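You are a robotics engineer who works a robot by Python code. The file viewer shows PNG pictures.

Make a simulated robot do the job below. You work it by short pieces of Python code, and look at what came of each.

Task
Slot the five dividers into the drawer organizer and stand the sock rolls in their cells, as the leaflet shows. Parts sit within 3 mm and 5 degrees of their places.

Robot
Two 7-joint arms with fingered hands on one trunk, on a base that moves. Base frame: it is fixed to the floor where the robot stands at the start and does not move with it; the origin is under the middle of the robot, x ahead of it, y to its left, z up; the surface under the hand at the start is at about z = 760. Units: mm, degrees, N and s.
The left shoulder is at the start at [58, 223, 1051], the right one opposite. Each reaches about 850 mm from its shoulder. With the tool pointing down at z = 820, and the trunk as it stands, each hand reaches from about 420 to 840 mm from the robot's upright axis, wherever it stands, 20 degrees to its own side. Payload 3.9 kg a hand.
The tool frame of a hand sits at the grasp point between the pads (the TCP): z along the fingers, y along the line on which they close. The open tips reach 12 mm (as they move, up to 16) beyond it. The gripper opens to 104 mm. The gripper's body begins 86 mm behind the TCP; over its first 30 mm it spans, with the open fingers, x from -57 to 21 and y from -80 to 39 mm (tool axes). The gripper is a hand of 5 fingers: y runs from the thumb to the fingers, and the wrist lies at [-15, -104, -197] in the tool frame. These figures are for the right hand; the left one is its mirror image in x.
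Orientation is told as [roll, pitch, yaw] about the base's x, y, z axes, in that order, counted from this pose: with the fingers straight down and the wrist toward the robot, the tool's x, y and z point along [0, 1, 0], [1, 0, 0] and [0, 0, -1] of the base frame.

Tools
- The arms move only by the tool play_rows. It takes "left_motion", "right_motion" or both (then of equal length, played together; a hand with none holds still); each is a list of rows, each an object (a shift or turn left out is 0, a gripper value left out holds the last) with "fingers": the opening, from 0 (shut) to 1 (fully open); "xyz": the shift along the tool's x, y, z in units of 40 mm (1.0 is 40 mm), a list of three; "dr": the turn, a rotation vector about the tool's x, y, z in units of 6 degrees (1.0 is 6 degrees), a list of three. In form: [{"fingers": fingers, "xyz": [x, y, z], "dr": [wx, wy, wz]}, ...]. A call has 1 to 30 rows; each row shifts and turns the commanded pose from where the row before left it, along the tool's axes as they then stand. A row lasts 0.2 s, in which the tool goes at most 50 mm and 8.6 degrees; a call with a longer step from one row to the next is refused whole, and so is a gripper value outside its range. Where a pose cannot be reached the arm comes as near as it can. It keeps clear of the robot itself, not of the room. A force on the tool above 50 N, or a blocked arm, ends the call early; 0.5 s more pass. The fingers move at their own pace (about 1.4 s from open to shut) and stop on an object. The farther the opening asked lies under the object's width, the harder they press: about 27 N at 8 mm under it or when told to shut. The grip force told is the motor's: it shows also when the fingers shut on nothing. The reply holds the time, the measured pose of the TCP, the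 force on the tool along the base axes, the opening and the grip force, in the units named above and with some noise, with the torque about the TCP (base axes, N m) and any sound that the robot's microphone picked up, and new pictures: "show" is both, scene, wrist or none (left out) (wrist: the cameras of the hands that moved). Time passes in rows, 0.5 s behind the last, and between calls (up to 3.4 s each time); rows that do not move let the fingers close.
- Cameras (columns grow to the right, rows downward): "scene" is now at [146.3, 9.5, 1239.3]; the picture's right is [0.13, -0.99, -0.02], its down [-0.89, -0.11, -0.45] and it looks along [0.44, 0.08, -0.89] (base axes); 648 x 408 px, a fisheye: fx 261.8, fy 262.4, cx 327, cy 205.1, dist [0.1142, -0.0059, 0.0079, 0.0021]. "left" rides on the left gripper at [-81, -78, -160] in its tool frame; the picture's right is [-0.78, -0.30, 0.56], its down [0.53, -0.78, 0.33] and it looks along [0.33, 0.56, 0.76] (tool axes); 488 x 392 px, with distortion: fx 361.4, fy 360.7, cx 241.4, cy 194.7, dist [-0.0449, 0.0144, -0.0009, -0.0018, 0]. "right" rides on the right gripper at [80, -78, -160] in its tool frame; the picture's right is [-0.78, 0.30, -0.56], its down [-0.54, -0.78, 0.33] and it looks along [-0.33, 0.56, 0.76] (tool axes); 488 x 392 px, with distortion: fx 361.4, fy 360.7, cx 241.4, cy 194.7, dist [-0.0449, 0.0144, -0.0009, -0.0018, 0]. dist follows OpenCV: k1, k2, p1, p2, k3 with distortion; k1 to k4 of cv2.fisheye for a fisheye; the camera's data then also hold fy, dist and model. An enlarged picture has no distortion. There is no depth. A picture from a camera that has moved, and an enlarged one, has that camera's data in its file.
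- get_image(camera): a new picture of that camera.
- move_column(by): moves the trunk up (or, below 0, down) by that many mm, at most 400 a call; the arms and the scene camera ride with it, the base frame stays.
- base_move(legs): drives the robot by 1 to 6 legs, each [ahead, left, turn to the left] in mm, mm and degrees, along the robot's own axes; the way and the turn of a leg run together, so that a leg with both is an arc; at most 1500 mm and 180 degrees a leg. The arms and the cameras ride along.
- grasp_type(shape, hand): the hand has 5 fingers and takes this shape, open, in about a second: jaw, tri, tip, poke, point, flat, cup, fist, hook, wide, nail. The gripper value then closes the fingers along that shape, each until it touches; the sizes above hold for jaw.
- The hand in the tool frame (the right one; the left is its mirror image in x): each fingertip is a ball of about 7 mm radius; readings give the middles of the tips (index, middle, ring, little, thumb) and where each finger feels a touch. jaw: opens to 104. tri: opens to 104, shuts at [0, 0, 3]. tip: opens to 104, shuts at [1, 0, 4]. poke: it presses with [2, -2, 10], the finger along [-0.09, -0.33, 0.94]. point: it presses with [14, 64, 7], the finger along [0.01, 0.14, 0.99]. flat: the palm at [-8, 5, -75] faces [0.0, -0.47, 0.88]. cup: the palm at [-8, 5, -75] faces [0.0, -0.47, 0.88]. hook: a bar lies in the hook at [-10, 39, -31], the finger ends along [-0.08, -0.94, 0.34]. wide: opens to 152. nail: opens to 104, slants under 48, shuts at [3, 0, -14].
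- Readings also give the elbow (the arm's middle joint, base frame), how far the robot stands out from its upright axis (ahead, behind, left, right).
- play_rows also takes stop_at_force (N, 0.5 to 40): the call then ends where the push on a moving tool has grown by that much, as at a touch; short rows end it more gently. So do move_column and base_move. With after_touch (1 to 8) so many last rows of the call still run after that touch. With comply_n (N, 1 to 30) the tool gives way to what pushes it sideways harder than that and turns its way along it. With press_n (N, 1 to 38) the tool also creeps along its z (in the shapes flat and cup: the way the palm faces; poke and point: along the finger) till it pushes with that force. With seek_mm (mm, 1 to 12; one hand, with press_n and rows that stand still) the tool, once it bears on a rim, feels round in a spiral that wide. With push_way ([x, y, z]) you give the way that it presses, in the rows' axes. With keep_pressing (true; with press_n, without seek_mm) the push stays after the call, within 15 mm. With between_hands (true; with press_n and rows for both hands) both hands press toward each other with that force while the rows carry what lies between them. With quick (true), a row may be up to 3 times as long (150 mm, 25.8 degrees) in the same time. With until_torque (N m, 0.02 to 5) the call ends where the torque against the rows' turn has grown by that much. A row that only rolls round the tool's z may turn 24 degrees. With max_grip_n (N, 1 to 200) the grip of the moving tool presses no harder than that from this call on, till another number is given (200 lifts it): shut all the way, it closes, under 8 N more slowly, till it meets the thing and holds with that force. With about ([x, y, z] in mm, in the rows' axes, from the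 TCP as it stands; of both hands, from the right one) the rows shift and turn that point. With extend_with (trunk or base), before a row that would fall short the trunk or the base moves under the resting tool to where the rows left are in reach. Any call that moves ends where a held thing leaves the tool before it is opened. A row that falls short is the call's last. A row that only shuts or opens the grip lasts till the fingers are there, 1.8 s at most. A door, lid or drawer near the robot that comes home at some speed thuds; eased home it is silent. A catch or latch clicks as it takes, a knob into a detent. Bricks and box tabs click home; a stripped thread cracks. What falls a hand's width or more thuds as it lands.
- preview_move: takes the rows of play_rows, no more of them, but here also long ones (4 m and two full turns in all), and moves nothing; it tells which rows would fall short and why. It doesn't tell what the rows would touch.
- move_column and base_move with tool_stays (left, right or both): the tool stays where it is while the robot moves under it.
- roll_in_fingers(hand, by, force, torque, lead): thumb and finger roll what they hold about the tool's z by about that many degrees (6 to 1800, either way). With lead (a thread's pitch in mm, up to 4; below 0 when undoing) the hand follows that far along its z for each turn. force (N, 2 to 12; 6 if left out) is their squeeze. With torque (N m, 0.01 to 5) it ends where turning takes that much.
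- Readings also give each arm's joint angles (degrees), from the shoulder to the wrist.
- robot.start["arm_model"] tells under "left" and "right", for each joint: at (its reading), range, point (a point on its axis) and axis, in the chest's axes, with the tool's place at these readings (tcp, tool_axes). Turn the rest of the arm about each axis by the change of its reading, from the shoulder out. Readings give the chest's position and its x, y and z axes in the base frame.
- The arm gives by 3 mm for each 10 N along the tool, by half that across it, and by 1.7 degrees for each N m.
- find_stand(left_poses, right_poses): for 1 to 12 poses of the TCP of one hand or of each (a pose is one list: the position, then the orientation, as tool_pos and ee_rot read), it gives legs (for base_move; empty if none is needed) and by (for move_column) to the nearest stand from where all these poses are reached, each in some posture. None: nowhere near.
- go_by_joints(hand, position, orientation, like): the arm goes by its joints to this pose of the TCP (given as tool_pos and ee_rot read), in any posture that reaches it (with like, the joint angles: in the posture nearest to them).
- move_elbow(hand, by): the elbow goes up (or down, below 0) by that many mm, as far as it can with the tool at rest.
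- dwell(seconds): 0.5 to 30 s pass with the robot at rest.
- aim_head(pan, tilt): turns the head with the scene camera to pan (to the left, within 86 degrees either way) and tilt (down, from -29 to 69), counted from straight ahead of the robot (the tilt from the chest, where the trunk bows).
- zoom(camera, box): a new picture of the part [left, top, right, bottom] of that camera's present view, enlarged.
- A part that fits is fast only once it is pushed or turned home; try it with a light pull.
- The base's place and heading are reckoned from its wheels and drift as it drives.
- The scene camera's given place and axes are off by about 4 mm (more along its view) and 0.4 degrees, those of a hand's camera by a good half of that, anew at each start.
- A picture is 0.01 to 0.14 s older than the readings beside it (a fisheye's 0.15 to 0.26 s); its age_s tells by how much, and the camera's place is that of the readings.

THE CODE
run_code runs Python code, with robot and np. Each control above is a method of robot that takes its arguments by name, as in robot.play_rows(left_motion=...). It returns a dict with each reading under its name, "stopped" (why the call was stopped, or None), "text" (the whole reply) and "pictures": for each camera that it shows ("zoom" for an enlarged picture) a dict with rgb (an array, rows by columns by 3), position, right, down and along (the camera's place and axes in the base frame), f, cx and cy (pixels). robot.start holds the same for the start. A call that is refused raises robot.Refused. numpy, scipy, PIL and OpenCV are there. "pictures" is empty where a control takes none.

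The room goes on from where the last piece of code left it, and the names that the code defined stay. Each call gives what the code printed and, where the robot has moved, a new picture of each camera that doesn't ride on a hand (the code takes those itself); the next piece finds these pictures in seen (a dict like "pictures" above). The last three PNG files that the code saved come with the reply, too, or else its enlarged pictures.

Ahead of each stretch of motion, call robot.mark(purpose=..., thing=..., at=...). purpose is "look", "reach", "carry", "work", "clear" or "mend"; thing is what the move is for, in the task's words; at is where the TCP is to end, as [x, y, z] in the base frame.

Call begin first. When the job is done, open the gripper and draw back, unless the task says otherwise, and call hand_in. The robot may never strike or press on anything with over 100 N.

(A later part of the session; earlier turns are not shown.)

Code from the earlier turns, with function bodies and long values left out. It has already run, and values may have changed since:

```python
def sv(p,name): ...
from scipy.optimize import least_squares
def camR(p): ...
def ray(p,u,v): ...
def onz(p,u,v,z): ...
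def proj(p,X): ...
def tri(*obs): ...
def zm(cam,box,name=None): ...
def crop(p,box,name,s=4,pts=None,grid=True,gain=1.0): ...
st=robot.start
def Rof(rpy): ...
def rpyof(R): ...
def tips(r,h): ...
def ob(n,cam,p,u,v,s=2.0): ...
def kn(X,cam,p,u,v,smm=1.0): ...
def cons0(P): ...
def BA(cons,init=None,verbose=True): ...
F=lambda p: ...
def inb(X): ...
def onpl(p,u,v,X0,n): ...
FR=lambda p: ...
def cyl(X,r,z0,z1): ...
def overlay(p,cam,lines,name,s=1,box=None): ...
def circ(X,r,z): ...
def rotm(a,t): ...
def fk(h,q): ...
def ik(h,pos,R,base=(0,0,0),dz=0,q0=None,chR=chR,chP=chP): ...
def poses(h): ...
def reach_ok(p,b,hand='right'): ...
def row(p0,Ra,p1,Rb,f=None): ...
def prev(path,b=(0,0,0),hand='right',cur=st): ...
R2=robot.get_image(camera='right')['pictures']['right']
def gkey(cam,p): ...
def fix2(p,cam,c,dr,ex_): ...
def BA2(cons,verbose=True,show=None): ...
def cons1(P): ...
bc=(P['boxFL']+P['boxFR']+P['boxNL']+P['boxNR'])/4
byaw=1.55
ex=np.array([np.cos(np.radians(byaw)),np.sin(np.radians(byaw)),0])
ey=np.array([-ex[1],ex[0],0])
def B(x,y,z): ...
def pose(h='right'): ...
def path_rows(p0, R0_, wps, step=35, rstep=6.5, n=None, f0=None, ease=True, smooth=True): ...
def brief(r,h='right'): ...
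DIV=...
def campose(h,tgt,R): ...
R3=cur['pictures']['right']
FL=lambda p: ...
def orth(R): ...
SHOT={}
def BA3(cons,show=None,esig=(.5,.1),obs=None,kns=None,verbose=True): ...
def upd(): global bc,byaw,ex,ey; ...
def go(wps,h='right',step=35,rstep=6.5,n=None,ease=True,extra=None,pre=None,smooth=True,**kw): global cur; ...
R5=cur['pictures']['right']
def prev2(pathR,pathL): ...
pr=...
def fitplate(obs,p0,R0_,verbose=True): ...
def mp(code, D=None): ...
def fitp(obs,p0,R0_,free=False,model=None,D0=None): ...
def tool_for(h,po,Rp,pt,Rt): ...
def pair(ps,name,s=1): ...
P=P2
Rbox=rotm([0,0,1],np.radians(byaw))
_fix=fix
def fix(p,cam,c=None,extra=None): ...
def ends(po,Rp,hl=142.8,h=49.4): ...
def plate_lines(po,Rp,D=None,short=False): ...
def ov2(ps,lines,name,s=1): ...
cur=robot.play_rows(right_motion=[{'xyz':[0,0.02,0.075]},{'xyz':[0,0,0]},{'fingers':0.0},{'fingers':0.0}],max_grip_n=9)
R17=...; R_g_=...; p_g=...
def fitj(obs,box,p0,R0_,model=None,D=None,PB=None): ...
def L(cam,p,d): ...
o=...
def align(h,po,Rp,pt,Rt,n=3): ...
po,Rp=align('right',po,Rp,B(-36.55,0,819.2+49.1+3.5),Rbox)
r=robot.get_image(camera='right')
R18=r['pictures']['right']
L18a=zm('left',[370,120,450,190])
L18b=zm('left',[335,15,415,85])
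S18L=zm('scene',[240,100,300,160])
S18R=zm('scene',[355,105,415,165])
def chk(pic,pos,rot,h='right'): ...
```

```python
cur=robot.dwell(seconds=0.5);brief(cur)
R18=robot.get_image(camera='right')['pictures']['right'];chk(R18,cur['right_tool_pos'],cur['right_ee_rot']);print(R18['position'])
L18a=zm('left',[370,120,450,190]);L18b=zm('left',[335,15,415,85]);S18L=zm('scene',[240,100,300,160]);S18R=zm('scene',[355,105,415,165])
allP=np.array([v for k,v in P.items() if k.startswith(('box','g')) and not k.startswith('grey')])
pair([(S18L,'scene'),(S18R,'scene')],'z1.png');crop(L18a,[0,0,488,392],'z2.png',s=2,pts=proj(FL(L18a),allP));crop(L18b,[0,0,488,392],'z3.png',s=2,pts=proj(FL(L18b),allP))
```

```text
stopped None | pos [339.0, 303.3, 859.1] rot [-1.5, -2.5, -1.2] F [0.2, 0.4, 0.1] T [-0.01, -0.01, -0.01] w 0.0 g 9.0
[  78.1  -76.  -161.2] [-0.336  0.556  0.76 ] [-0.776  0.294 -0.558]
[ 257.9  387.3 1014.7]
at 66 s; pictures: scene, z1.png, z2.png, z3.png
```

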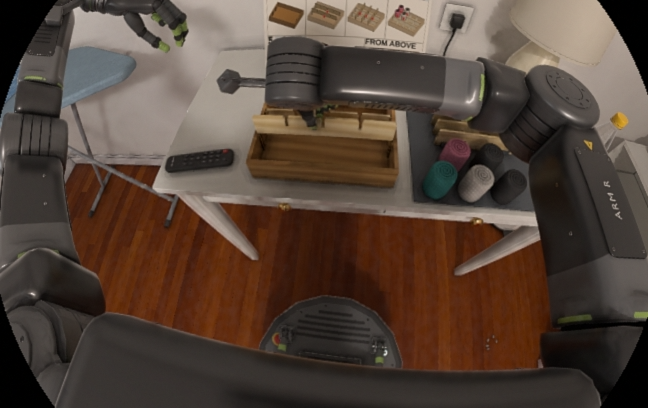

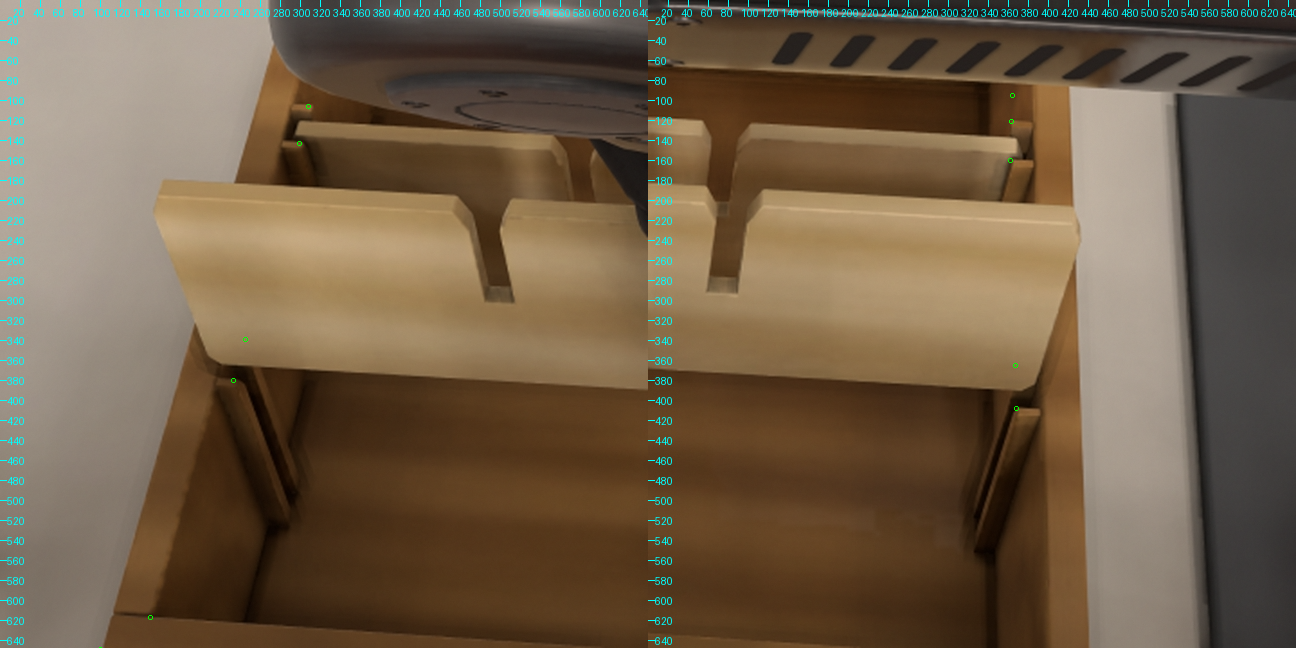

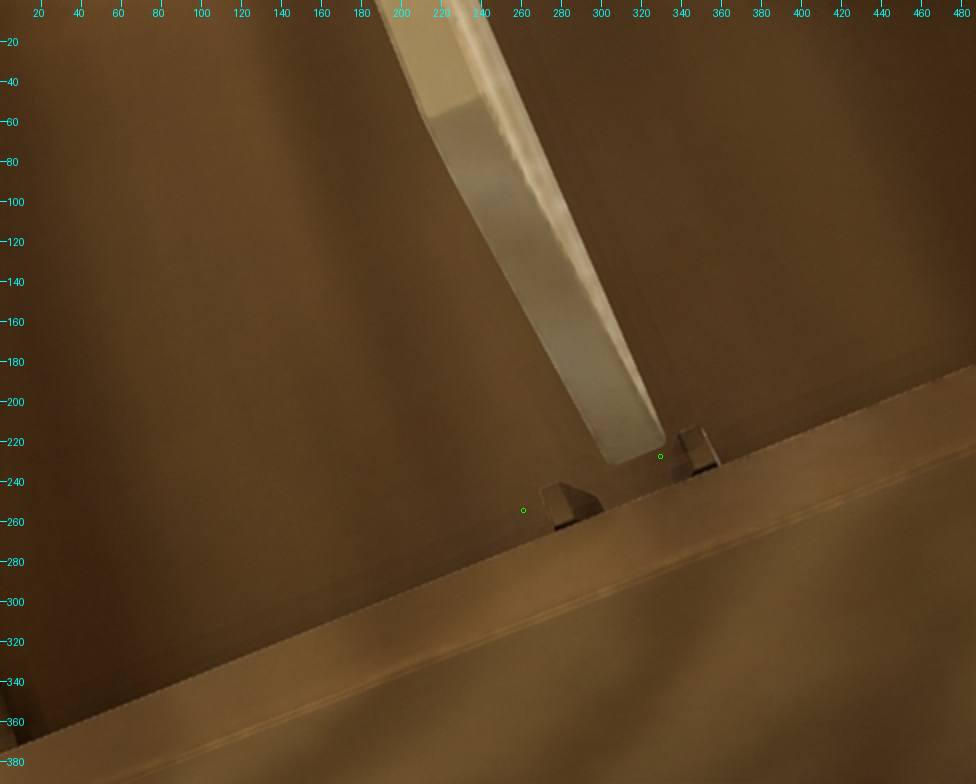

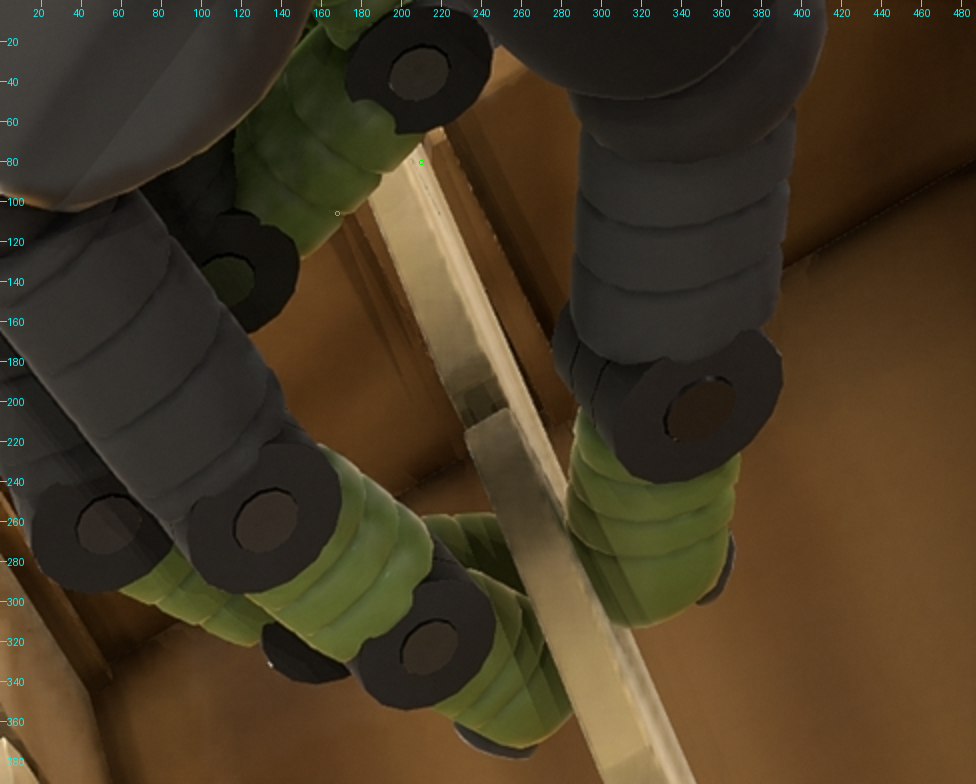

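```python
o=L('scene',S18L,dict(fTl=(162,179),nb1l=(485,301),nb1r=(514,303),ft1l=(458,196),ft1r=(511,198),nBl=(219,365),nVl=(207,356)))+L('scene',S18R,dict(ft3l=(60,186),ft3r=(115,189),nb3l=(58,292),nb3r=(89,293),fTr=(427,206),nBr=(374,391),nVr=(387,383)))\
 +L('left',L18a,dict(fTl=(212,59),nTl=(241,46),fVl=(303,232),nVl=(332,221)))+L('left',L18b,dict(ft2l=(231,215),nt2l=(254,203)))+L('right',R18,dict(ft1l=(142,191),ft1r=(163,203),nb1l=(124,219),nb1r=(136,225),nBr=(367,361)))
b=L('scene',S18L,dict(gLn0=(236,378),gLf1=(311,104),gLf0=(301,141),boxNLi=(153,615)))+L('scene',S18R,dict(gRn0=(369,408),gRf1=(364,121),gRf0=(363,160)))+L('left',L18a,dict(gLn1=(270,243),gLn0=(338,215)))+L('left',L18b,dict(gRn0=(212,69)))+L('right',R18,dict(boxFL=(106.5,2.5),boxFLi=(111,17),gLf1=(74,73),gLf0=(64.5,85.5)))
po,Rp=fitj(o,b,po,Rp);ends(po,Rp,143.2,49.1)
```

```text
origin [339.7 284.4 872.3] rpy [-0.16 -0.05  1.79] rms mm 0.26 [('left', 'gRn0', 1.1)]
{'left': [1.06, 0.2, -0.06, 0.15, -0.11, 0.07], 'right': [-0.47, 1.08, -0.13, 0.16, 0.02, 0.05], 'scene': [-0.34, 0.13, 0.11, -0.02, 0.0, 0.06]}
bottom L [-38.1 144.6 822.8] bottom R [ -38.  -141.8  823.6] top c [-38.1   1.6 872.3]
at 66 s; pictures: none, as the robot has not moved
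```

```python
p,R=pose();d=1.4*ex-1.4*ey
STILL=[{'xyz':[0,0,0]}]*2
go([(p+d+[0,0,-0.5],R),(p+d+[0,0,-14],R)],step=3.5,ease=False,smooth=False,stop_at_force=3);print(cur['right_fingertips'],cur.get('right_touch'))
if cur['stopped'] is None and abs(cur['right_force'][2])<2:
    p,R=pose();go([(p+[0,0,-45],R)],step=5,ease=False,stop_at_force=5,show='wrist');print(cur['right_fingertips'],cur.get('right_touch'))
S18L=zm('scene',[240,100,300,160]);S18R=zm('scene',[355,105,415,165]);pair([(S18L,'scene'),(S18R,'scene')],'z1.png');zm('left',[330,10,470,200],'z2.png');
```

```text
stopped None | pos [341.9, 299.5, 846.2] rot [-1.6, -2.6, -1.3] F [-0.8, -0.8, -0.7] T [0.01, 0.01, -0.02] w 0.0 g 9.2
["right joints allow a turn about the tool's z of: [80.0, -170.0]"]
[[8.9, 6.3, 3.8], [-8.0, 6.8, 3.6], [-25.2, -4.9, -64.7], [-37.2, -5.5, -69.9], [0.0, -8.6, 2.9]] [[9.2, 1.1, 4.0], [-8.7, 2.0, 4.2], None, None, [0.6, -3.0, 3.0]]
stopped stopped in row 4 (right hand): the force on the tool changed by as much as was asked; the commanded pose now lies on the row's line, as far along as the tool got | pos [341.2, 301.3, 835.5] rot [-1.6, -2.5, -1.2] F [0.3, -0.5, -5.8] T [-0.02, -0.01, 0.0] w 0.0 g 8.9
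["right joints allow a turn about the tool's z of: [90.0, -170.0]", "stopped in row 4 (right hand): the force on the tool changed by as much as was asked; the commanded pose now lies on the row's line, as far along as the tool got"]
[[8.9, 6.3, 3.8], [-8.0, 6.8, 3.6], [-25.2, -4.9, -64.7], [-37.2, -5.5, -69.9], [0.0, -8.6, 2.9]] [[9.1, 0.6, 4.4], [-8.4, 1.8, 3.4], None, None, [1.3, -4.8, 3.7]]
at 69 s; pictures: scene, z1.png, z2.png
```

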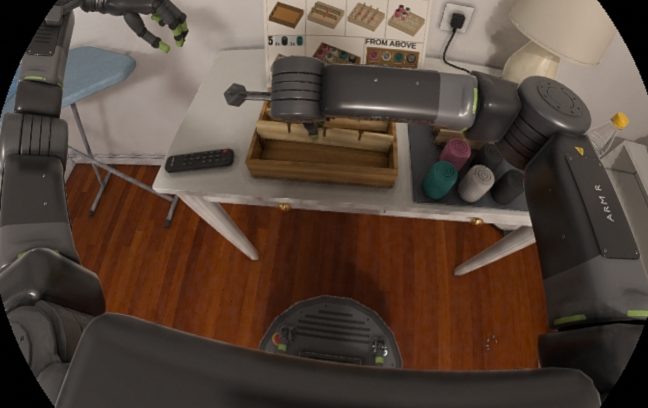

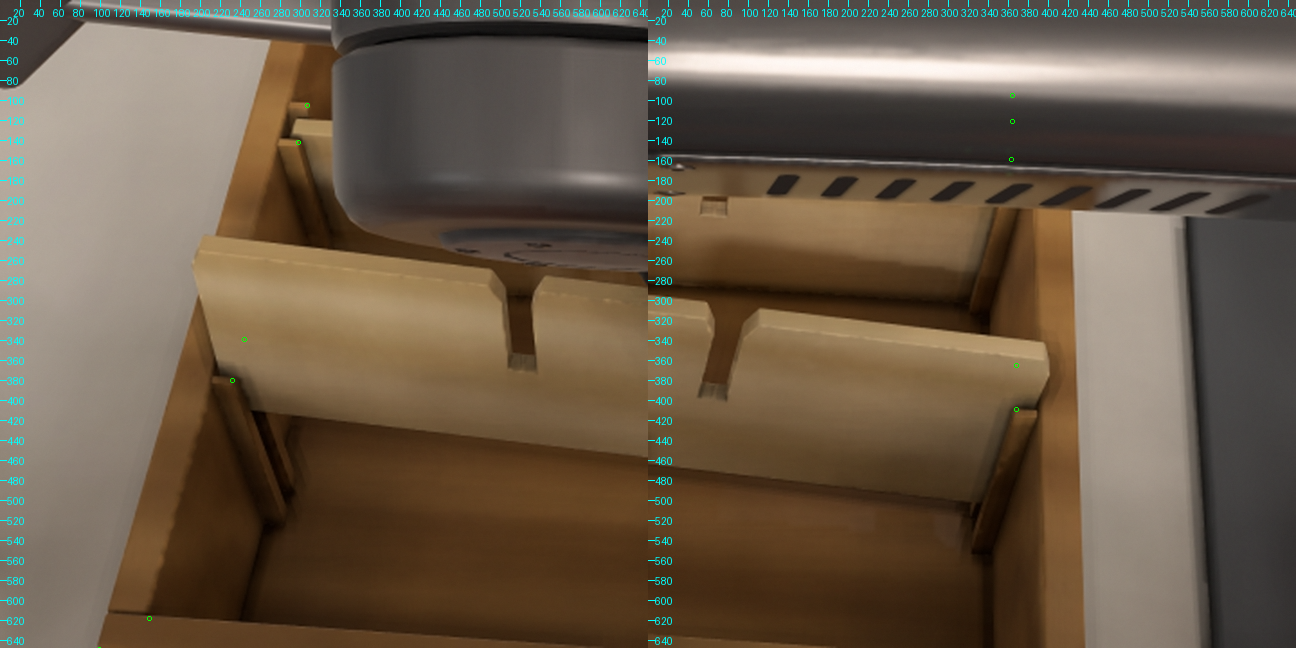

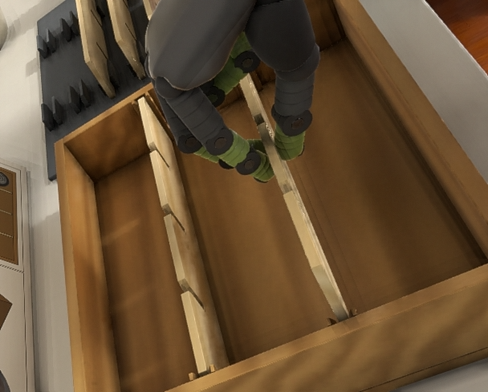

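```python
robot.mark(purpose='mend',thing='second long divider, cocked in its guides',at=[338,392,842])
cur=robot.play_rows(right_motion=[{'xyz':[0,0,0.035]},{'fingers':0.16}]+STILL,show='wrist');brief(cur);print(cur['right_fingertips'],cur.get('right_touch'))
S18L=zm('scene',[240,100,300,160]);S18R=zm('scene',[355,105,415,165]);pair([(S18L,'scene'),(S18R,'scene')],'z1.png');zm('left',[330,10,470,200],'z2.png');sv(cur['pictures']['right'],'z3.png')
```

```text
stopped None | pos [341.4, 301.0, 835.6] rot [-1.6, -2.6, -1.3] F [-0.5, 0.0, 0.7] T [0.03, 0.01, 0.03] w 17.4 g 0.1
["right joints allow a turn about the tool's z of: [90.0, -170.0]"]
[[9.0, 14.8, 4.1], [-8.2, 15.6, 4.3], [-24.6, -6.5, -56.3], [-36.4, -9.4, -62.7], [-0.9, -15.8, 2.3]] None
at 71 s; pictures: scene, z1.png, z2.png, z3.png
```

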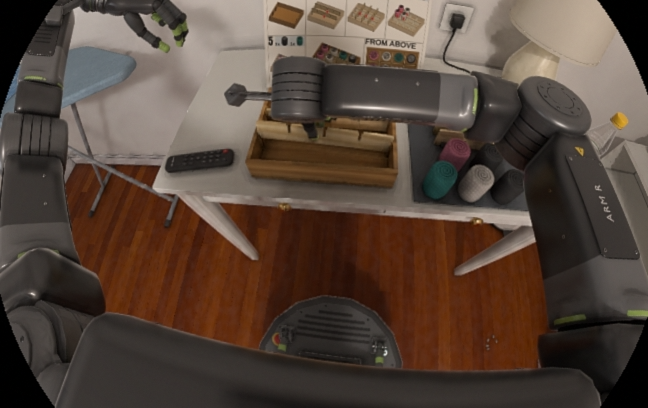

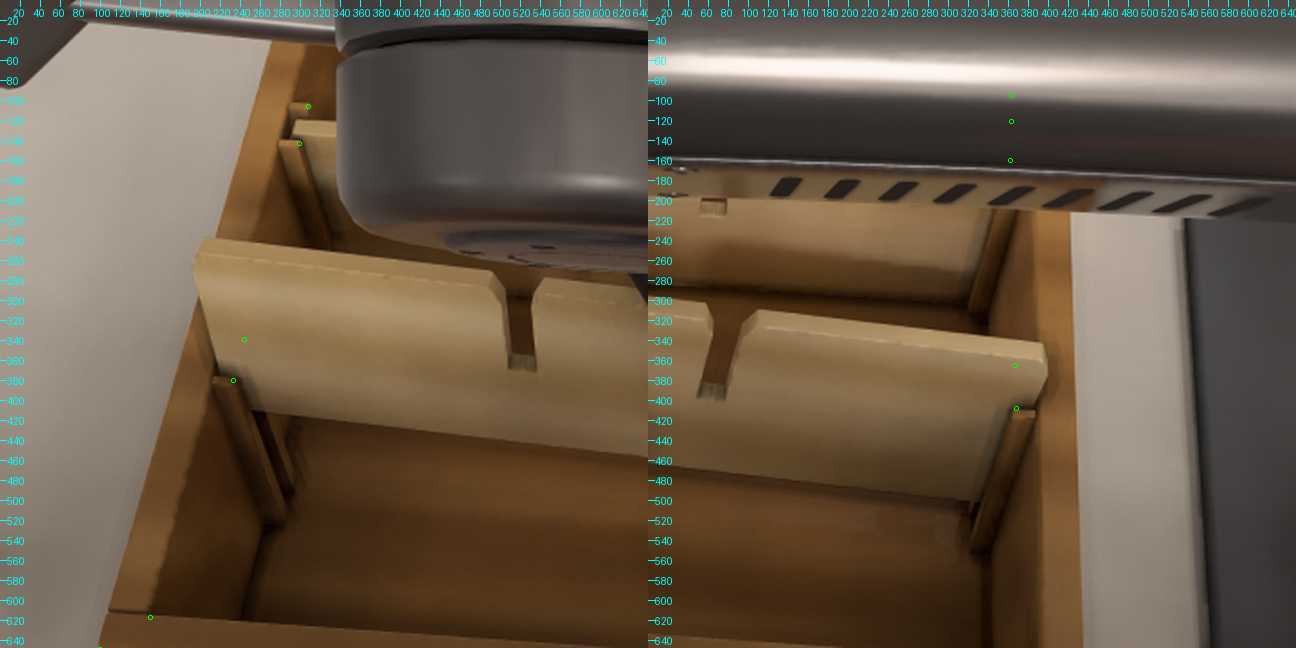

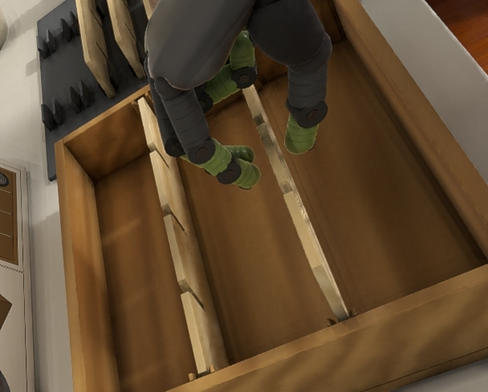

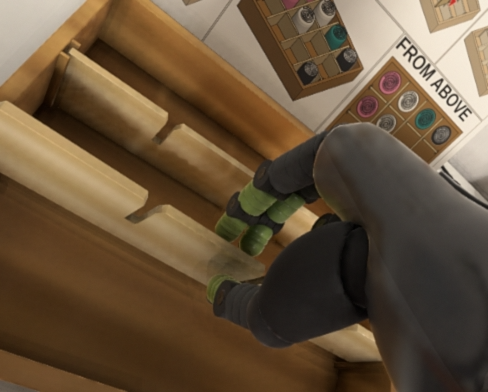

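```python
for uv in [(201,238),(493,270),(543,276)]: print(inb(onpl(F(S18L),*uv,B(-34.05,0,0),ex)))
for uv in [(58,302),(113,309),(394,342)]: print(inb(onpl(F(S18R),*uv,B(-34.05,0,0),ex)))
p,R=pose();t=p+ey*88+[0,0,7]
print(prev2([(t,R),(t+[0,0,-38],R)],[None,None]))
```

```text
[-34.  138.6 854.9]
[-34.1  76.2 850.4]
[-34.1  65.5 849.5]
[-34.  -69.5 837.9]
[-34.1 -81.4 836.8]
[ -34.  -142.2  831.7]
every row is in reach
left fingertips at the last pose, as now bent (base frame): [[407.0, 569.0, 998.0], [423.0, 574.0, 998.0], [430.0, 614.0, 1049.0], [440.0, 620.0, 1056.0], [407.0, 605.0, 990.0]]
right fingertips at the last pose, as now bent (base frame): [[354.0, 397.0, 800.0], [355.0, 380.0, 801.0], [329.0, 365.0, 860.0], [326.0, 354.0, 867.0], [323.0, 389.0, 800.0]]
at 71 s; pictures: scene
```

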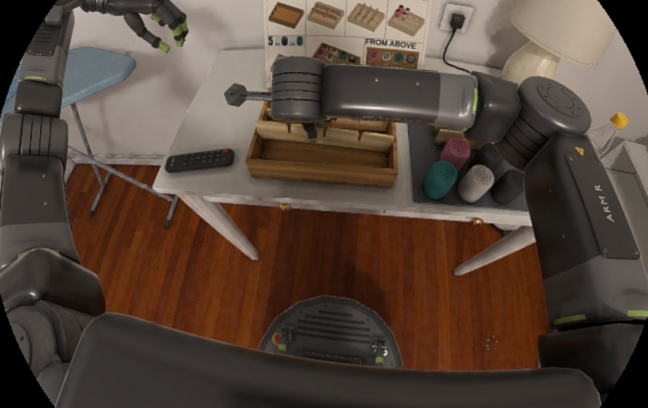

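```python
go([(t,R)],step=22,extra=[{'xyz':[0,0,0]},{'fingers':0.0}],max_grip_n=10);print(cur['right_fingertips'],cur.get('right_touch'))
tt=cur.get('right_touch')
if tt and tt[4] and (tt[0] or tt[1]):
    p,R=pose();go([(p+[0,0,-38],R)],step=4,ease=False,stop_at_force=10,show='wrist');print(cur['right_fingertips'],cur.get('right_touch'))
S18L=zm('scene',[240,100,300,160]);S18R=zm('scene',[355,105,415,165]);pair([(S18L,'scene'),(S18R,'scene')],'z1.png');L19=zm('left',[300,10,470,220],'z2.png');sv(robot.get_image(camera='right')['pictures']['right'],'z3.png')
```

```text
stopped None | pos [338.2, 388.4, 843.9] rot [-1.6, -2.6, -1.3] F [2.0, 0.0, -1.1] T [-0.02, -0.03, 0.0] w 1.7 g 10.4
["right joints allow a turn about the tool's z of: [30.0, -140.0]"]
[[8.0, 5.7, 3.5], [-9.3, 7.0, 4.6], [-25.4, -7.5, -59.4], [-36.7, -8.7, -66.0], [-0.3, -8.3, 1.9]] [[7.8, 1.7, 4.1], [-8.7, 2.2, 3.7], None, None, [-0.1, -3.0, 1.8]]
stopped None | pos [339.2, 390.0, 807.7] rot [-1.5, -2.8, -1.3] F [0.5, -1.2, 8.4] T [0.01, 0.03, 0.0] w 2.4 g 10.3
["right joints allow a turn about the tool's z of: [30.0, -130.0]"]
[[7.3, 4.9, 3.8], [-8.5, 6.0, 4.2], [-25.5, -5.0, -65.0], [-37.8, -5.1, -70.8], [-0.3, -8.3, 1.9]] [[8.7, 0.7, 3.7], [-9.2, 2.4, 3.0], None, None, [0.1, -3.7, 2.5]]
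at 76 s; pictures: scene, z1.png, z2.png, z3.png
```

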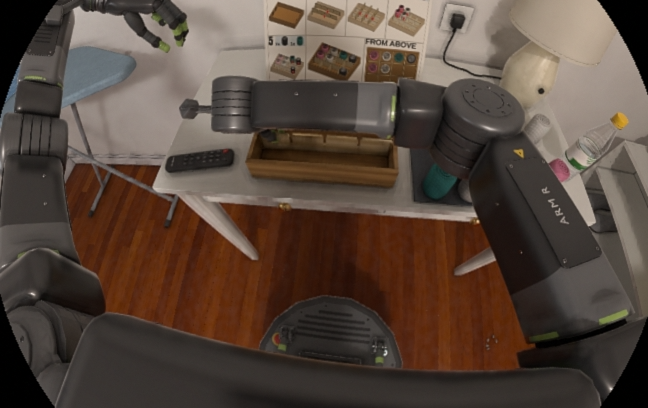

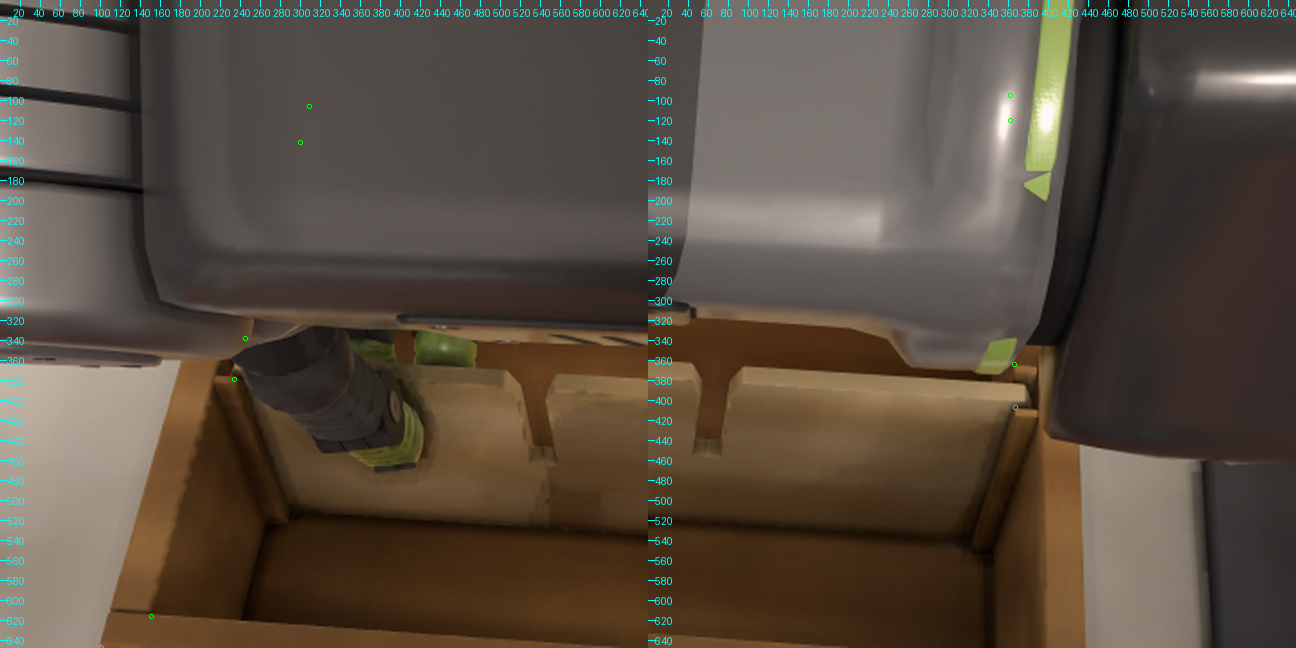

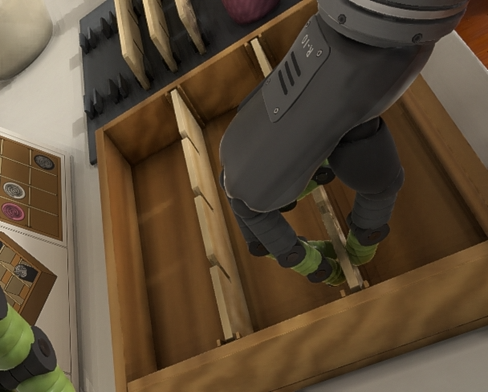

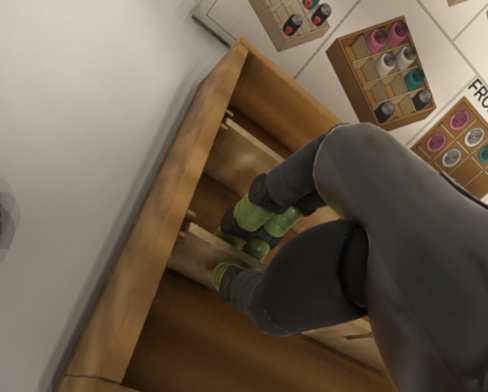

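```python
for uv in [(508,371),(557,374)]: print(inb(onpl(F(S18L),*uv,B(-34.05,0,0),ex)))
for uv in [(46,364),(96,366),(375,382)]: print(inb(onpl(F(S18R),*uv,B(-34.05,0,0),ex)))
p,R=pose();g=DIV['S3']+ex*1.3;g[2]=804;Rg=Rof([0,0,1.75])
robot.mark(purpose='clear',thing='second long divider',at=[float(p[0]),float(p[1]),860])
cur=robot.play_rows(right_motion=[{'fingers':0.15,'xyz':[0,0,-0.03]}])
robot.mark(purpose='reach',thing='first short divider',at=[float(x) for x in g])
p,R=pose()
go([(p+[0,-1,30],R,0.15),(p+[15,-60,68],Rg,0.13),([450,30,880],Rg,0.13),([g[0],g[1]+4,852],Rg,0.13),([g[0],g[1],834],Rg,0.13)],step=38,extra=STILL,show='wrist')
R20=cur['pictures']['right'];chk(R20,cur['right_tool_pos'],cur['right_ee_rot'])
allD=np.array([v for k,v in P.items() if k[:2] in ('S1','S2','S3')])
crop(R20,[0,130,400,392],'z2.png',s=3,pts=proj(FR(R20),allD));S20=zm('scene',[240,80,410,192]);crop(S20,[0,80,648,570],'z1.png',s=2,pts=proj(F(S20),allP))
```

```text
[-34.1  78.1 818.7]
[-34.   66.9 818.7]
[-34.  -68.7 817.7]
[-34.1 -79.8 818.1]
[ -34.1 -141.1  818.3]
stopped None | pos [464.9, -74.1, 833.0] rot [0.2, 0.2, 1.6] F [-0.6, 0.2, 0.1] T [0.01, -0.01, -0.02] w 13.1 g 0.1
["right joints allow a turn about the tool's z of: [130.0, -90.0]"]
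[  79.8  -77.9 -160.5] [-0.332  0.556  0.762] [-0.775  0.299 -0.556]
at 81 s; pictures: scene, z2.png, z1.png
```

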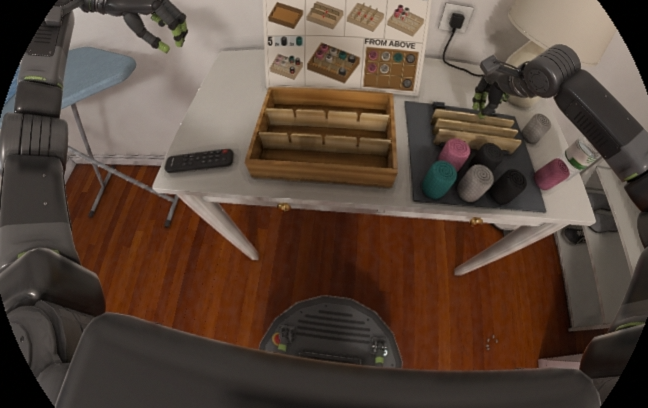

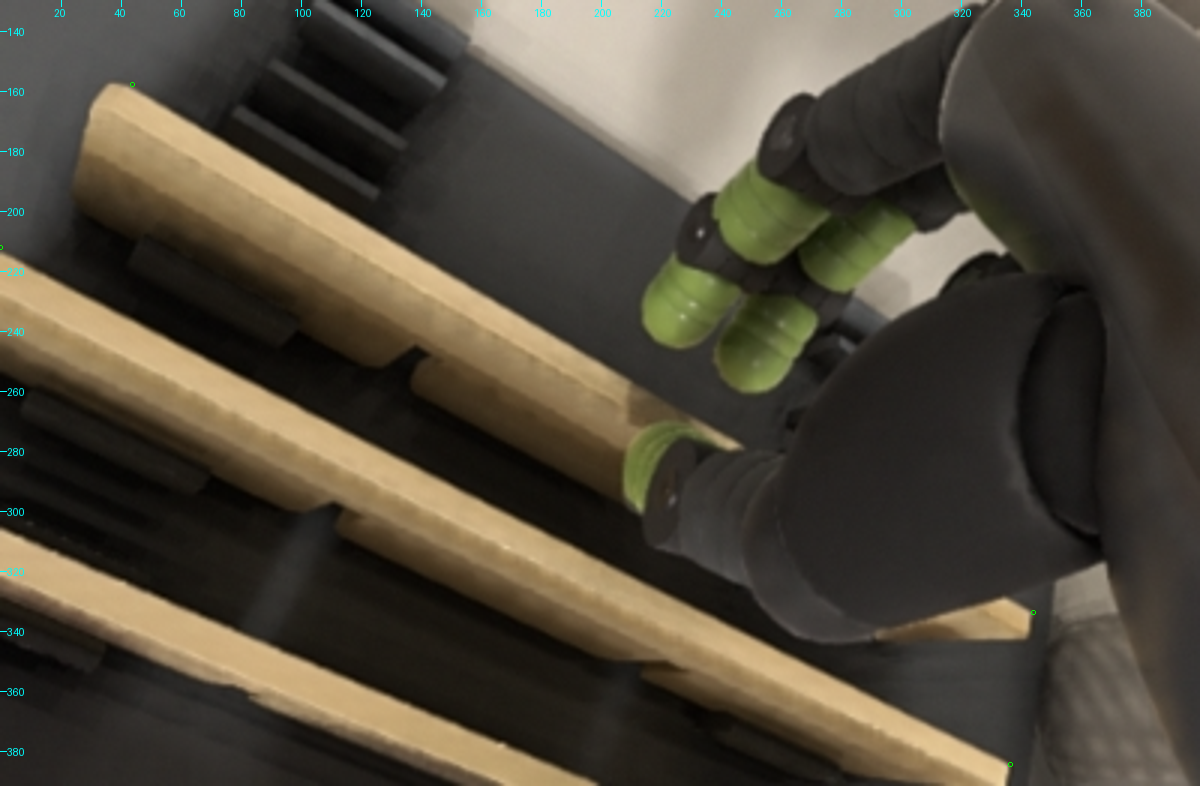

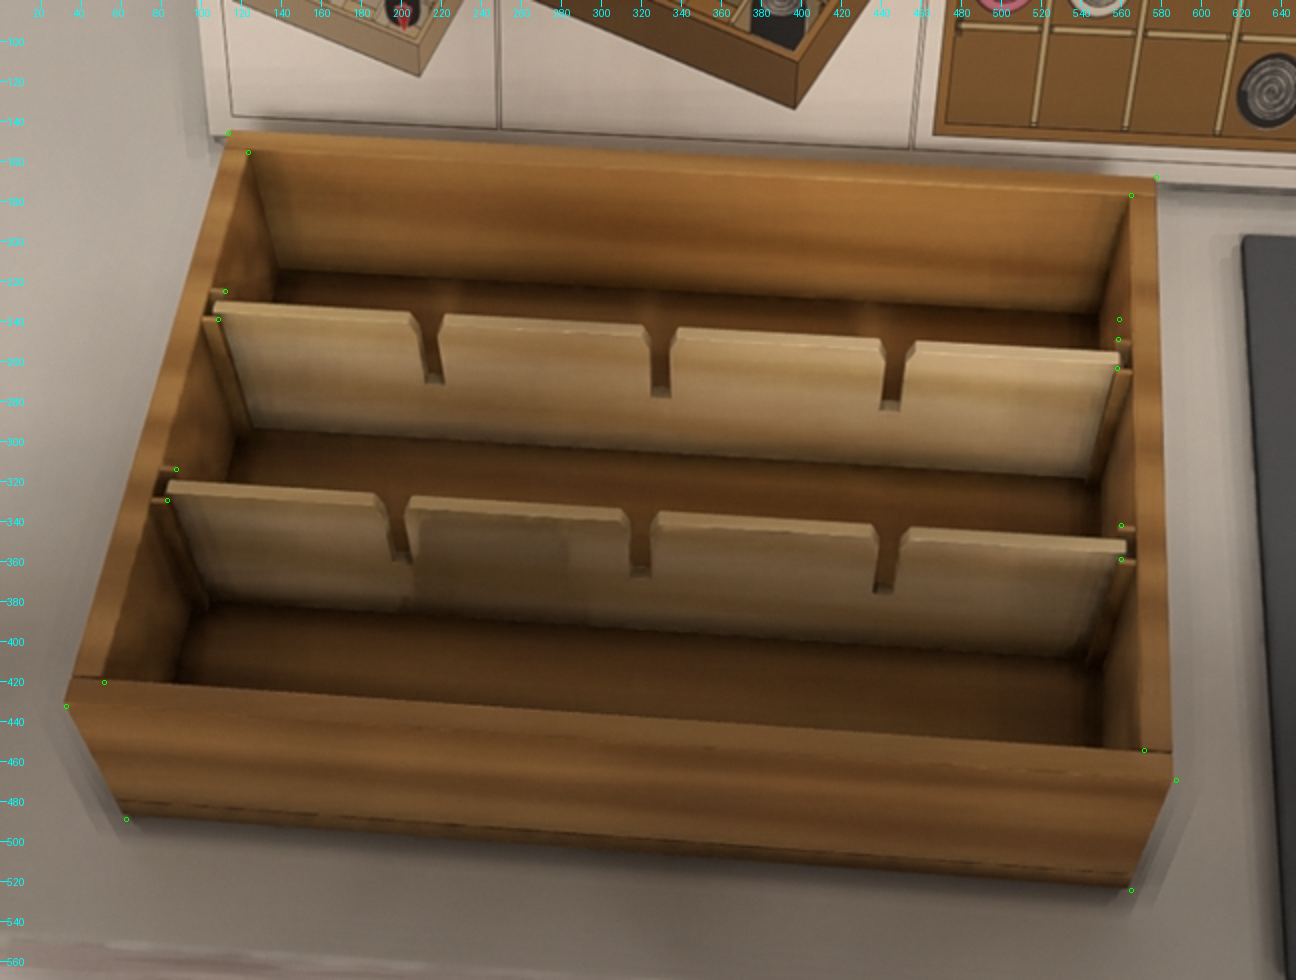

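```python
S21a=zm('scene',[243,82,325,185]);S21b=zm('scene',[320,85,405,192]);L21a=zm('left',[272,0,432,128]);L21b=zm('left',[285,100,488,250])
pair([(S21a,'scene'),(S21b,'scene')],'z1.png');crop(L21a,[0,0,488,392],'z2.png',s=2,pts=proj(FL(L21a),allP));crop(L21b,[0,0,488,392],'z3.png',s=2,pts=proj(FL(L21b),allP))
```

```text
at 81 s; pictures: z1.png, z2.png, z3.png
```

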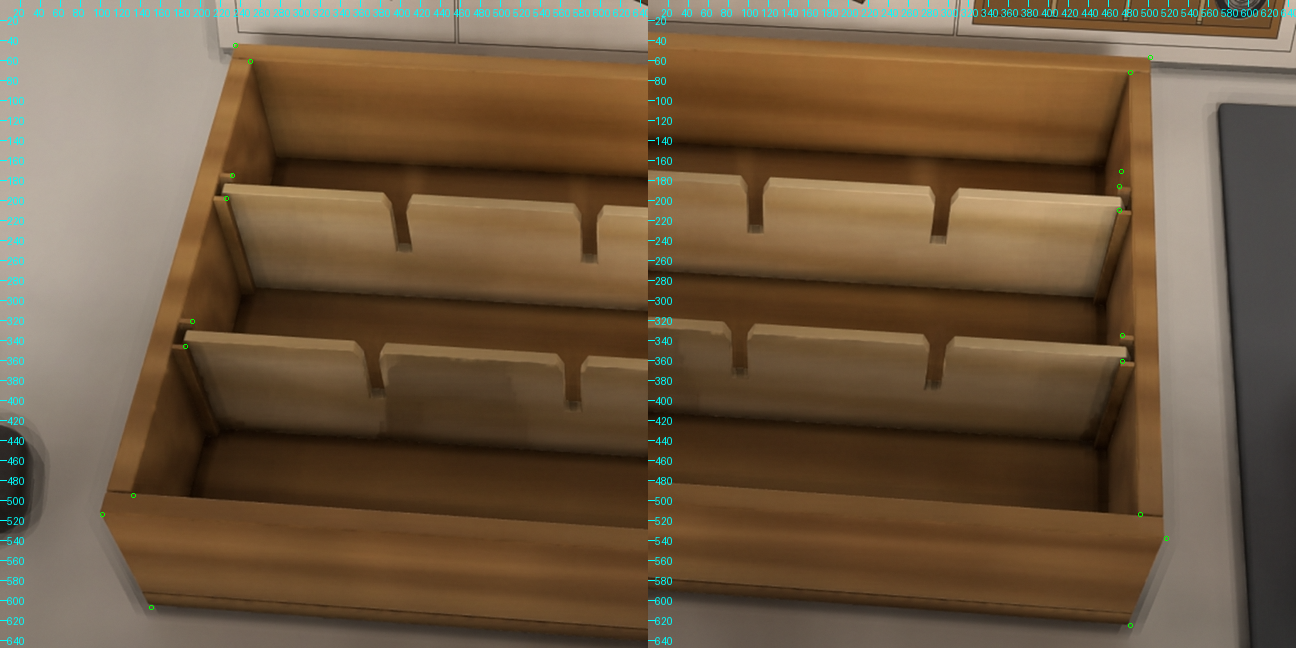

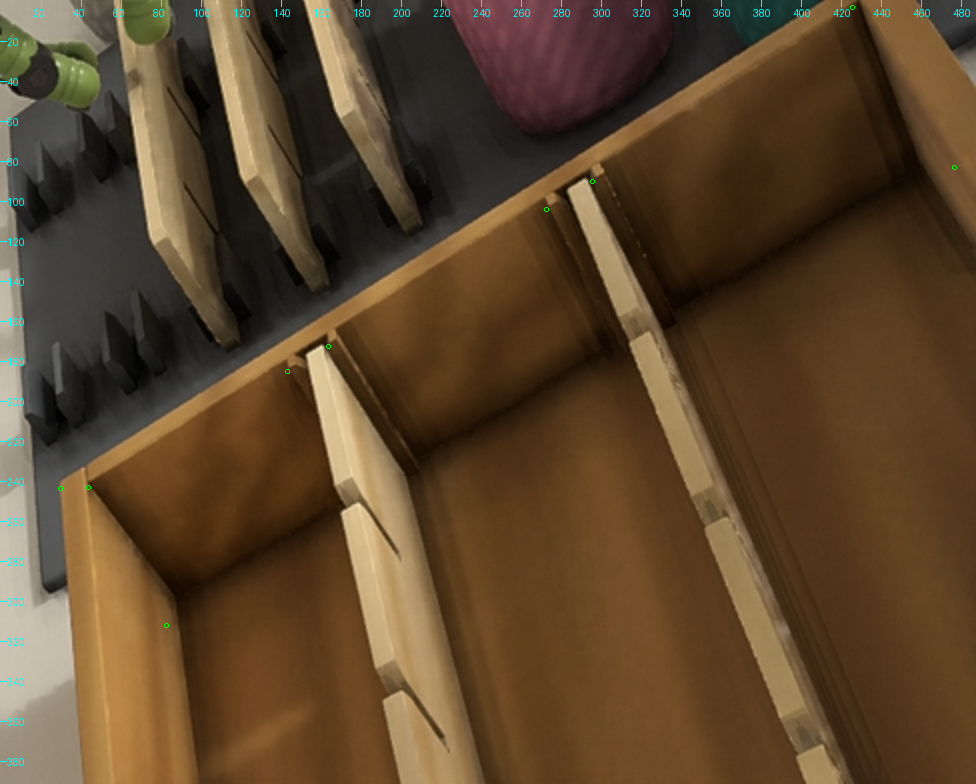

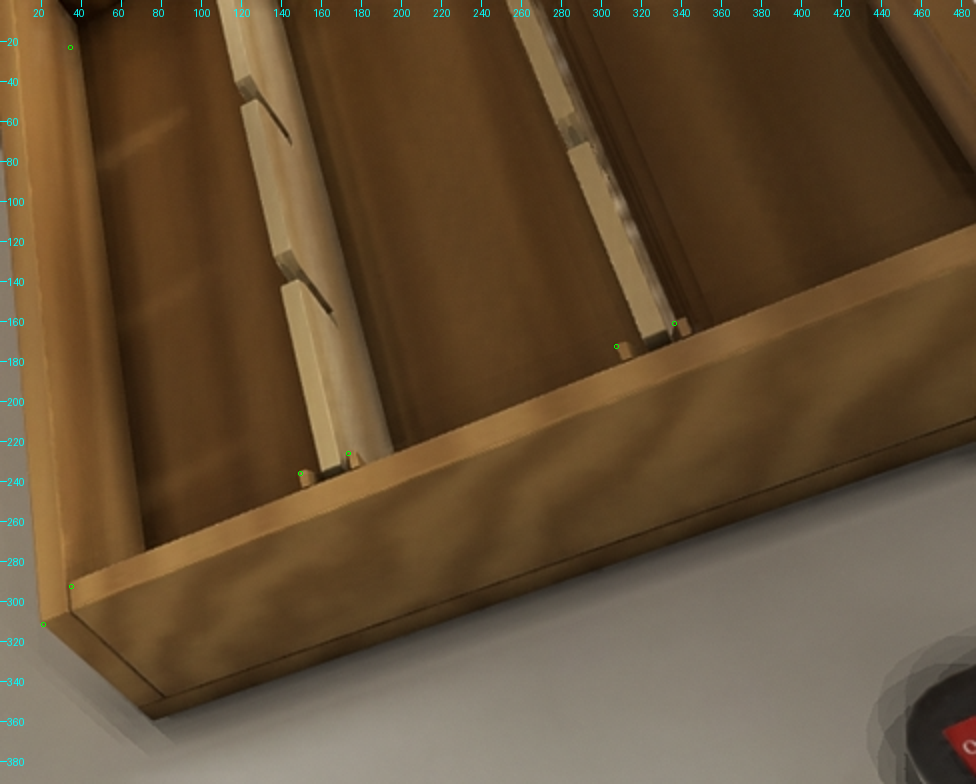

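```python
BM={k:np.array([(P[k]-bc)@ex,(P[k]-bc)@ey,P[k][2]]) for k in P if k.startswith('box') or k[:2] in('gL','gR')}
def setbox(c,yaw):
    global bc,byaw,ex,ey,Rbox,allP
    bc=np.array([c[0],c[1],bc[2]]);byaw=yaw;ex=np.array([np.cos(np.radians(byaw)),np.sin(np.radians(byaw)),0]);ey=np.array([-ex[1],ex[0],0]);Rbox=rotm([0,0,1],np.radians(byaw))
    for k,v in BM.items(): P[k]=B(*v)
    allP=np.array([P[k] for k in BM])
def fitbox(obs):
    cams=sorted({o[0] for o in obs})
    def res(x):
        Rz=rotm([0,0,1],np.radians(x[2]));r=[];cache={}
        for cam,p,c,u,v in obs:
            i=cams.index(cam)
            if id(p) not in cache: cache[id(p)]=_fix(p,cam,None,x[3+6*i:9+6*i])
            q=cache[id(p)];W=Rz@BM[c]+[x[0],x[1],0];r+=list((proj(q,W)[0]-[u,v])*((W-q['position'])@q['along'])/p['f']/0.4)
        return np.concatenate([r,np.concatenate([x[3+6*i:9+6*i]/(np.array([.2,.2,.2,.04,.04,.04])*(1 if c=='scene' else 3)) for i,c in enumerate(cams)])])
    s=least_squares(res,np.concatenate([[bc[0],bc[1],byaw],np.zeros(6*len(cams))]),loss='soft_l1');rr=res(s.x)
    for i,cam in enumerate(cams):
        for o in obs:
            if o[0]==cam: SHOT[(cam,)+tuple(np.array(o[1]['position'],float).round(1))]=s.x[3+6*i:9+6*i]
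    print('box',s.x[:3].round(2),'was',bc[:2].round(2),round(byaw,2),'rms',round(float(np.sqrt(np.mean(rr[:2*len(obs)]**2))*.4),2),s.x[3:].round(2));setbox(s.x[:2],s.x[2])
b=L('scene',S21a,dict(boxFL=(237,43),boxFLi=(252,59),gLf1=(233,174),gLf0=(227,196),gLn1=(192,319),gLn0=(185,345),boxNLi=(132,493),boxNL=(101,512),boxNLb=(148,605)))+L('scene',S21b,dict(boxFR=(502,58),boxFRi=(482,72),gRf1=(471,187),gRf0=(471,211),gRn1=(473,336),gRn0=(473,362),boxNRi=(489,514),boxNR=(515,539),boxNRb=(479,625)))\
 +L('left',L21a,dict(boxFR=(29,239),boxFRi=(43,239),gRf1=(143,181),gRn1=(273,99),gRn0=(296,85)))+L('left',L21b,dict(boxFL=(19.5,310),boxFLi=(34,291),gLf1=(148,235),gLf0=(172,225),gLn1=(306,171),gLn0=(336,159)))
fitbox(b)
for nm,xx,pts in [('far',36.35,[(S21a,[(385,193),(415,195),(577,204),(606,205)]),(S21b,[(95,175),(122,177),(282,186),(311,188)])]),('near',-36.55,[(S21a,[(357,341),(390,343),(558,354),(590,356)]),(S21b,[(77,322),(108,324),(276,334),(307,336)])])]:
    for p_,uvs in pts:
        X=np.array([inb(onz(F(p_),*uv,818.5)) for uv in uvs]);print(nm,X[:,:2].tolist(),'centres',((X[0::2,1]+X[1::2,1])/2).round(1))
```

```text
box [378.24 284.56   1.52] was [377.88 284.03] 1.78 rms 0.21 [ 0.37 -0.43 -0.29  0.22 -0.06  0.01 -0.04  0.04  0.12  0.01 -0.01  0.02]
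far [[38.5, 78.9], [38.3, 67.3], [38.4, 5.2], [38.7, -5.8]] centres [73.1 -0.3]
far [[39.0, 5.7], [38.7, -4.9], [38.8, -66.9], [38.6, -78.1]] centres [  0.4 -72.5]
near [[-34.4, 77.6], [-34.4, 65.5], [-34.6, 4.6], [-34.6, -6.9]] centres [71.6 -1.2]
near [[-34.5, 4.8], [-34.5, -6.7], [-34.3, -68.2], [-34.3, -79.4]] centres [ -1.  -73.8]
at 81 s; pictures: none, as the robot has not moved
```

```python
def pick_div(name,dx=0.6,dy=0.6,z=804.5):
    global cur,p_g,R_g_
    p,R=pose()
    go([([p[0]+dx,p[1]+dy,p[2]-6],R),([p[0]+dx,p[1]+dy,z],R)],step=5,ease=False,smooth=False,stop_at_force=4);print(cur.get('right_touch'))
    if cur['stopped']: return False
    cur=robot.play_rows(right_motion=[{'fingers':0.0},{'fingers':0.0}],max_grip_n=9);brief(cur);t=cur.get('right_touch');print(cur['right_fingertips'],t)
    p_g,R_g_=pose()
    return bool(t and t[0] and t[1] and t[4])
DS=dict(hl=106.3,h=49.1,nd=24.9,ch=2.5,nw=3.1,pit=72.9)
def ms(code,D=None):
    D=D or DS;s=-2.5 if code[0]=='n' else 2.5;k=code[1:];U={'1':D['pit']/2,'2':-D['pit']/2}
    if k[0]=='b': return (s,U[k[1]]+(D['nw'] if k[2]=='l' else -D['nw']),-D['h']+D['nd'])     # closed end of the notch
    if k[0]=='t': return (s,U[k[1]]+(D['nw']+D['ch'])*(1 if k[2]=='l' else -1),-D['h'])     # mouth vertex
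    sg=1 if k[1]=='l' else -1
    if k[0]=='T': return (s,sg*(D['hl']-D['ch']),0)
    if k[0]=='U': return (s,sg*D['hl'],-D['ch'])
    if k[0]=='V': return (s,sg*D['hl'],-D['h']+D['ch'])
    if k[0]=='B': return (s,sg*(D['hl']-D['ch']),-D['h'])
if pick_div('S3'):
    p,R=pose();tgt=B(0,72.4,807)
    robot.mark(purpose='carry',thing='first short divider into the left notches',at=[float(x) for x in tgt])
    rel=(R_g_.T@(DIV['S3']-p_g),R_g_.T@rotm([0,0,1],np.radians(1.75)))
    wps=[(p+[0,0,28],R),(p+[-2,4,66],R),([440,110,885],Rof([0,0,28])),([392,290,880],Rof([0,0,75])),(B(0,72.4,868),Rof([0,0,byaw+90]))]
    rows,_=path_rows(p,R,wps,step=30,rstep=6);tx=robot.preview_move(right_motion=rows)['text'];print(len(rows),tx)
```

```text
stopped None | pos [465.4, -74.1, 803.9] rot [0.2, 0.3, 1.6] F [0.3, 0.1, -0.1] T [0.0, -0.02, 0.02] w 13.1 g 0.0
["right joints allow a turn about the tool's z of: [130.0, -90.0]"]
None
stopped None | pos [465.5, -74.0, 804.0] rot [0.2, 0.2, 1.8] F [0.9, -0.2, 0.4] T [0.04, -0.03, 0.05] w 1.1 g 9.3
["right joints allow a turn about the tool's z of: [130.0, -90.0]"]
[[8.0, 6.7, 3.8], [-8.9, 5.9, 3.8], [-24.7, -6.8, -61.2], [-35.4, -7.7, -66.6], [-0.4, -10.5, 2.9]] [[8.0, 1.0, 4.4], [-8.6, 0.9, 4.0], None, None, [0.1, -3.8, 3.4]]
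23 every row is in reach
right fingertips at the last pose, as now bent (base frame): [[369.0, 362.0, 864.0], [386.0, 363.0, 864.0], [401.0, 350.0, 930.0], [413.0, 350.0, 935.0], [377.0, 347.0, 865.0]]
at 84 s; pictures: scene
```

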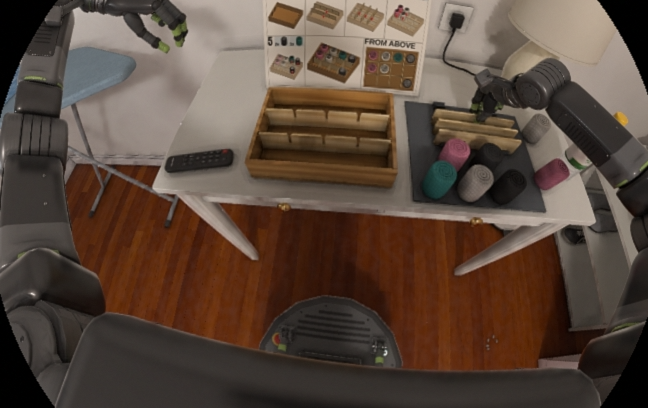

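```python
def carry_short(wps):
    global po,Rp,Rw,La,Sa
    go(wps,step=30,rstep=6,extra=STILL,show='wrist');print(cur['right_fingertips'],cur.get('right_touch'),cur['right_elbow'])
    p,R=pose();po,Rp=p+R@rel[0],R@rel[1]
carry_short(wps)
def sends(po,Rp): print('bottom near',inb(po+Rp@[0,106.3,-49.1]),'bottom far',inb(po+Rp@[0,-106.3,-49.1]),'top c',inb(po))
def boxaround(cam,X,m=8):
    p=robot.get_image(camera=cam)['pictures'][cam];uv=proj(fix(p,cam),X);h,w=p['rgb'].shape[:2]
    return [max(0,uv[:,0].min()-m),max(0,uv[:,1].min()-m),min(w,uv[:,0].max()+m),min(h,uv[:,1].max()+m)]
def look_short():
    global Rw,La,Lb,Sa,Sb
    sends(po,Rp);ln=plate_lines(po,Rp,DS,True);Rw=cur['pictures']['right']
    La=zm('left',boxaround('left',ln[0],10));Sa=zm('scene',boxaround('scene',ln[0],8))
    overlay(La,'left',ln,'z1.png',s=2);overlay(Sa,'scene',ln,'z2.png',s=2);overlay(Rw,'right',ln,'z3.png',s=2)
look_short()
```

```text
stopped None | pos [375.8, 356.7, 867.8] rot [-0.1, 0.2, 91.6] F [0.9, 0.1, 0.8] T [-0.01, 0.05, 0.0] w 0.5 g 9.3
["right joints allow a turn about the tool's z of: [140.0, -30.0]"]
[[8.0, 6.7, 3.8], [-8.9, 5.9, 3.8], [-24.9, -4.5, -65.4], [-37.1, -5.7, -69.6], [-0.3, -8.9, 3.5]] [[8.3, 1.4, 3.6], [-9.1, 1.2, 4.3], None, None, [-0.2, -4.4, 3.3]] [215.2, 8.4, 1016.2]
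bottom near [-106.5   71.3  830.1] bottom far [106.1  71.4 831.2] top c [-4.000e-01  7.140e+01  8.797e+02]
at 89 s; pictures: scene, z1.png, z2.png, z3.png
```

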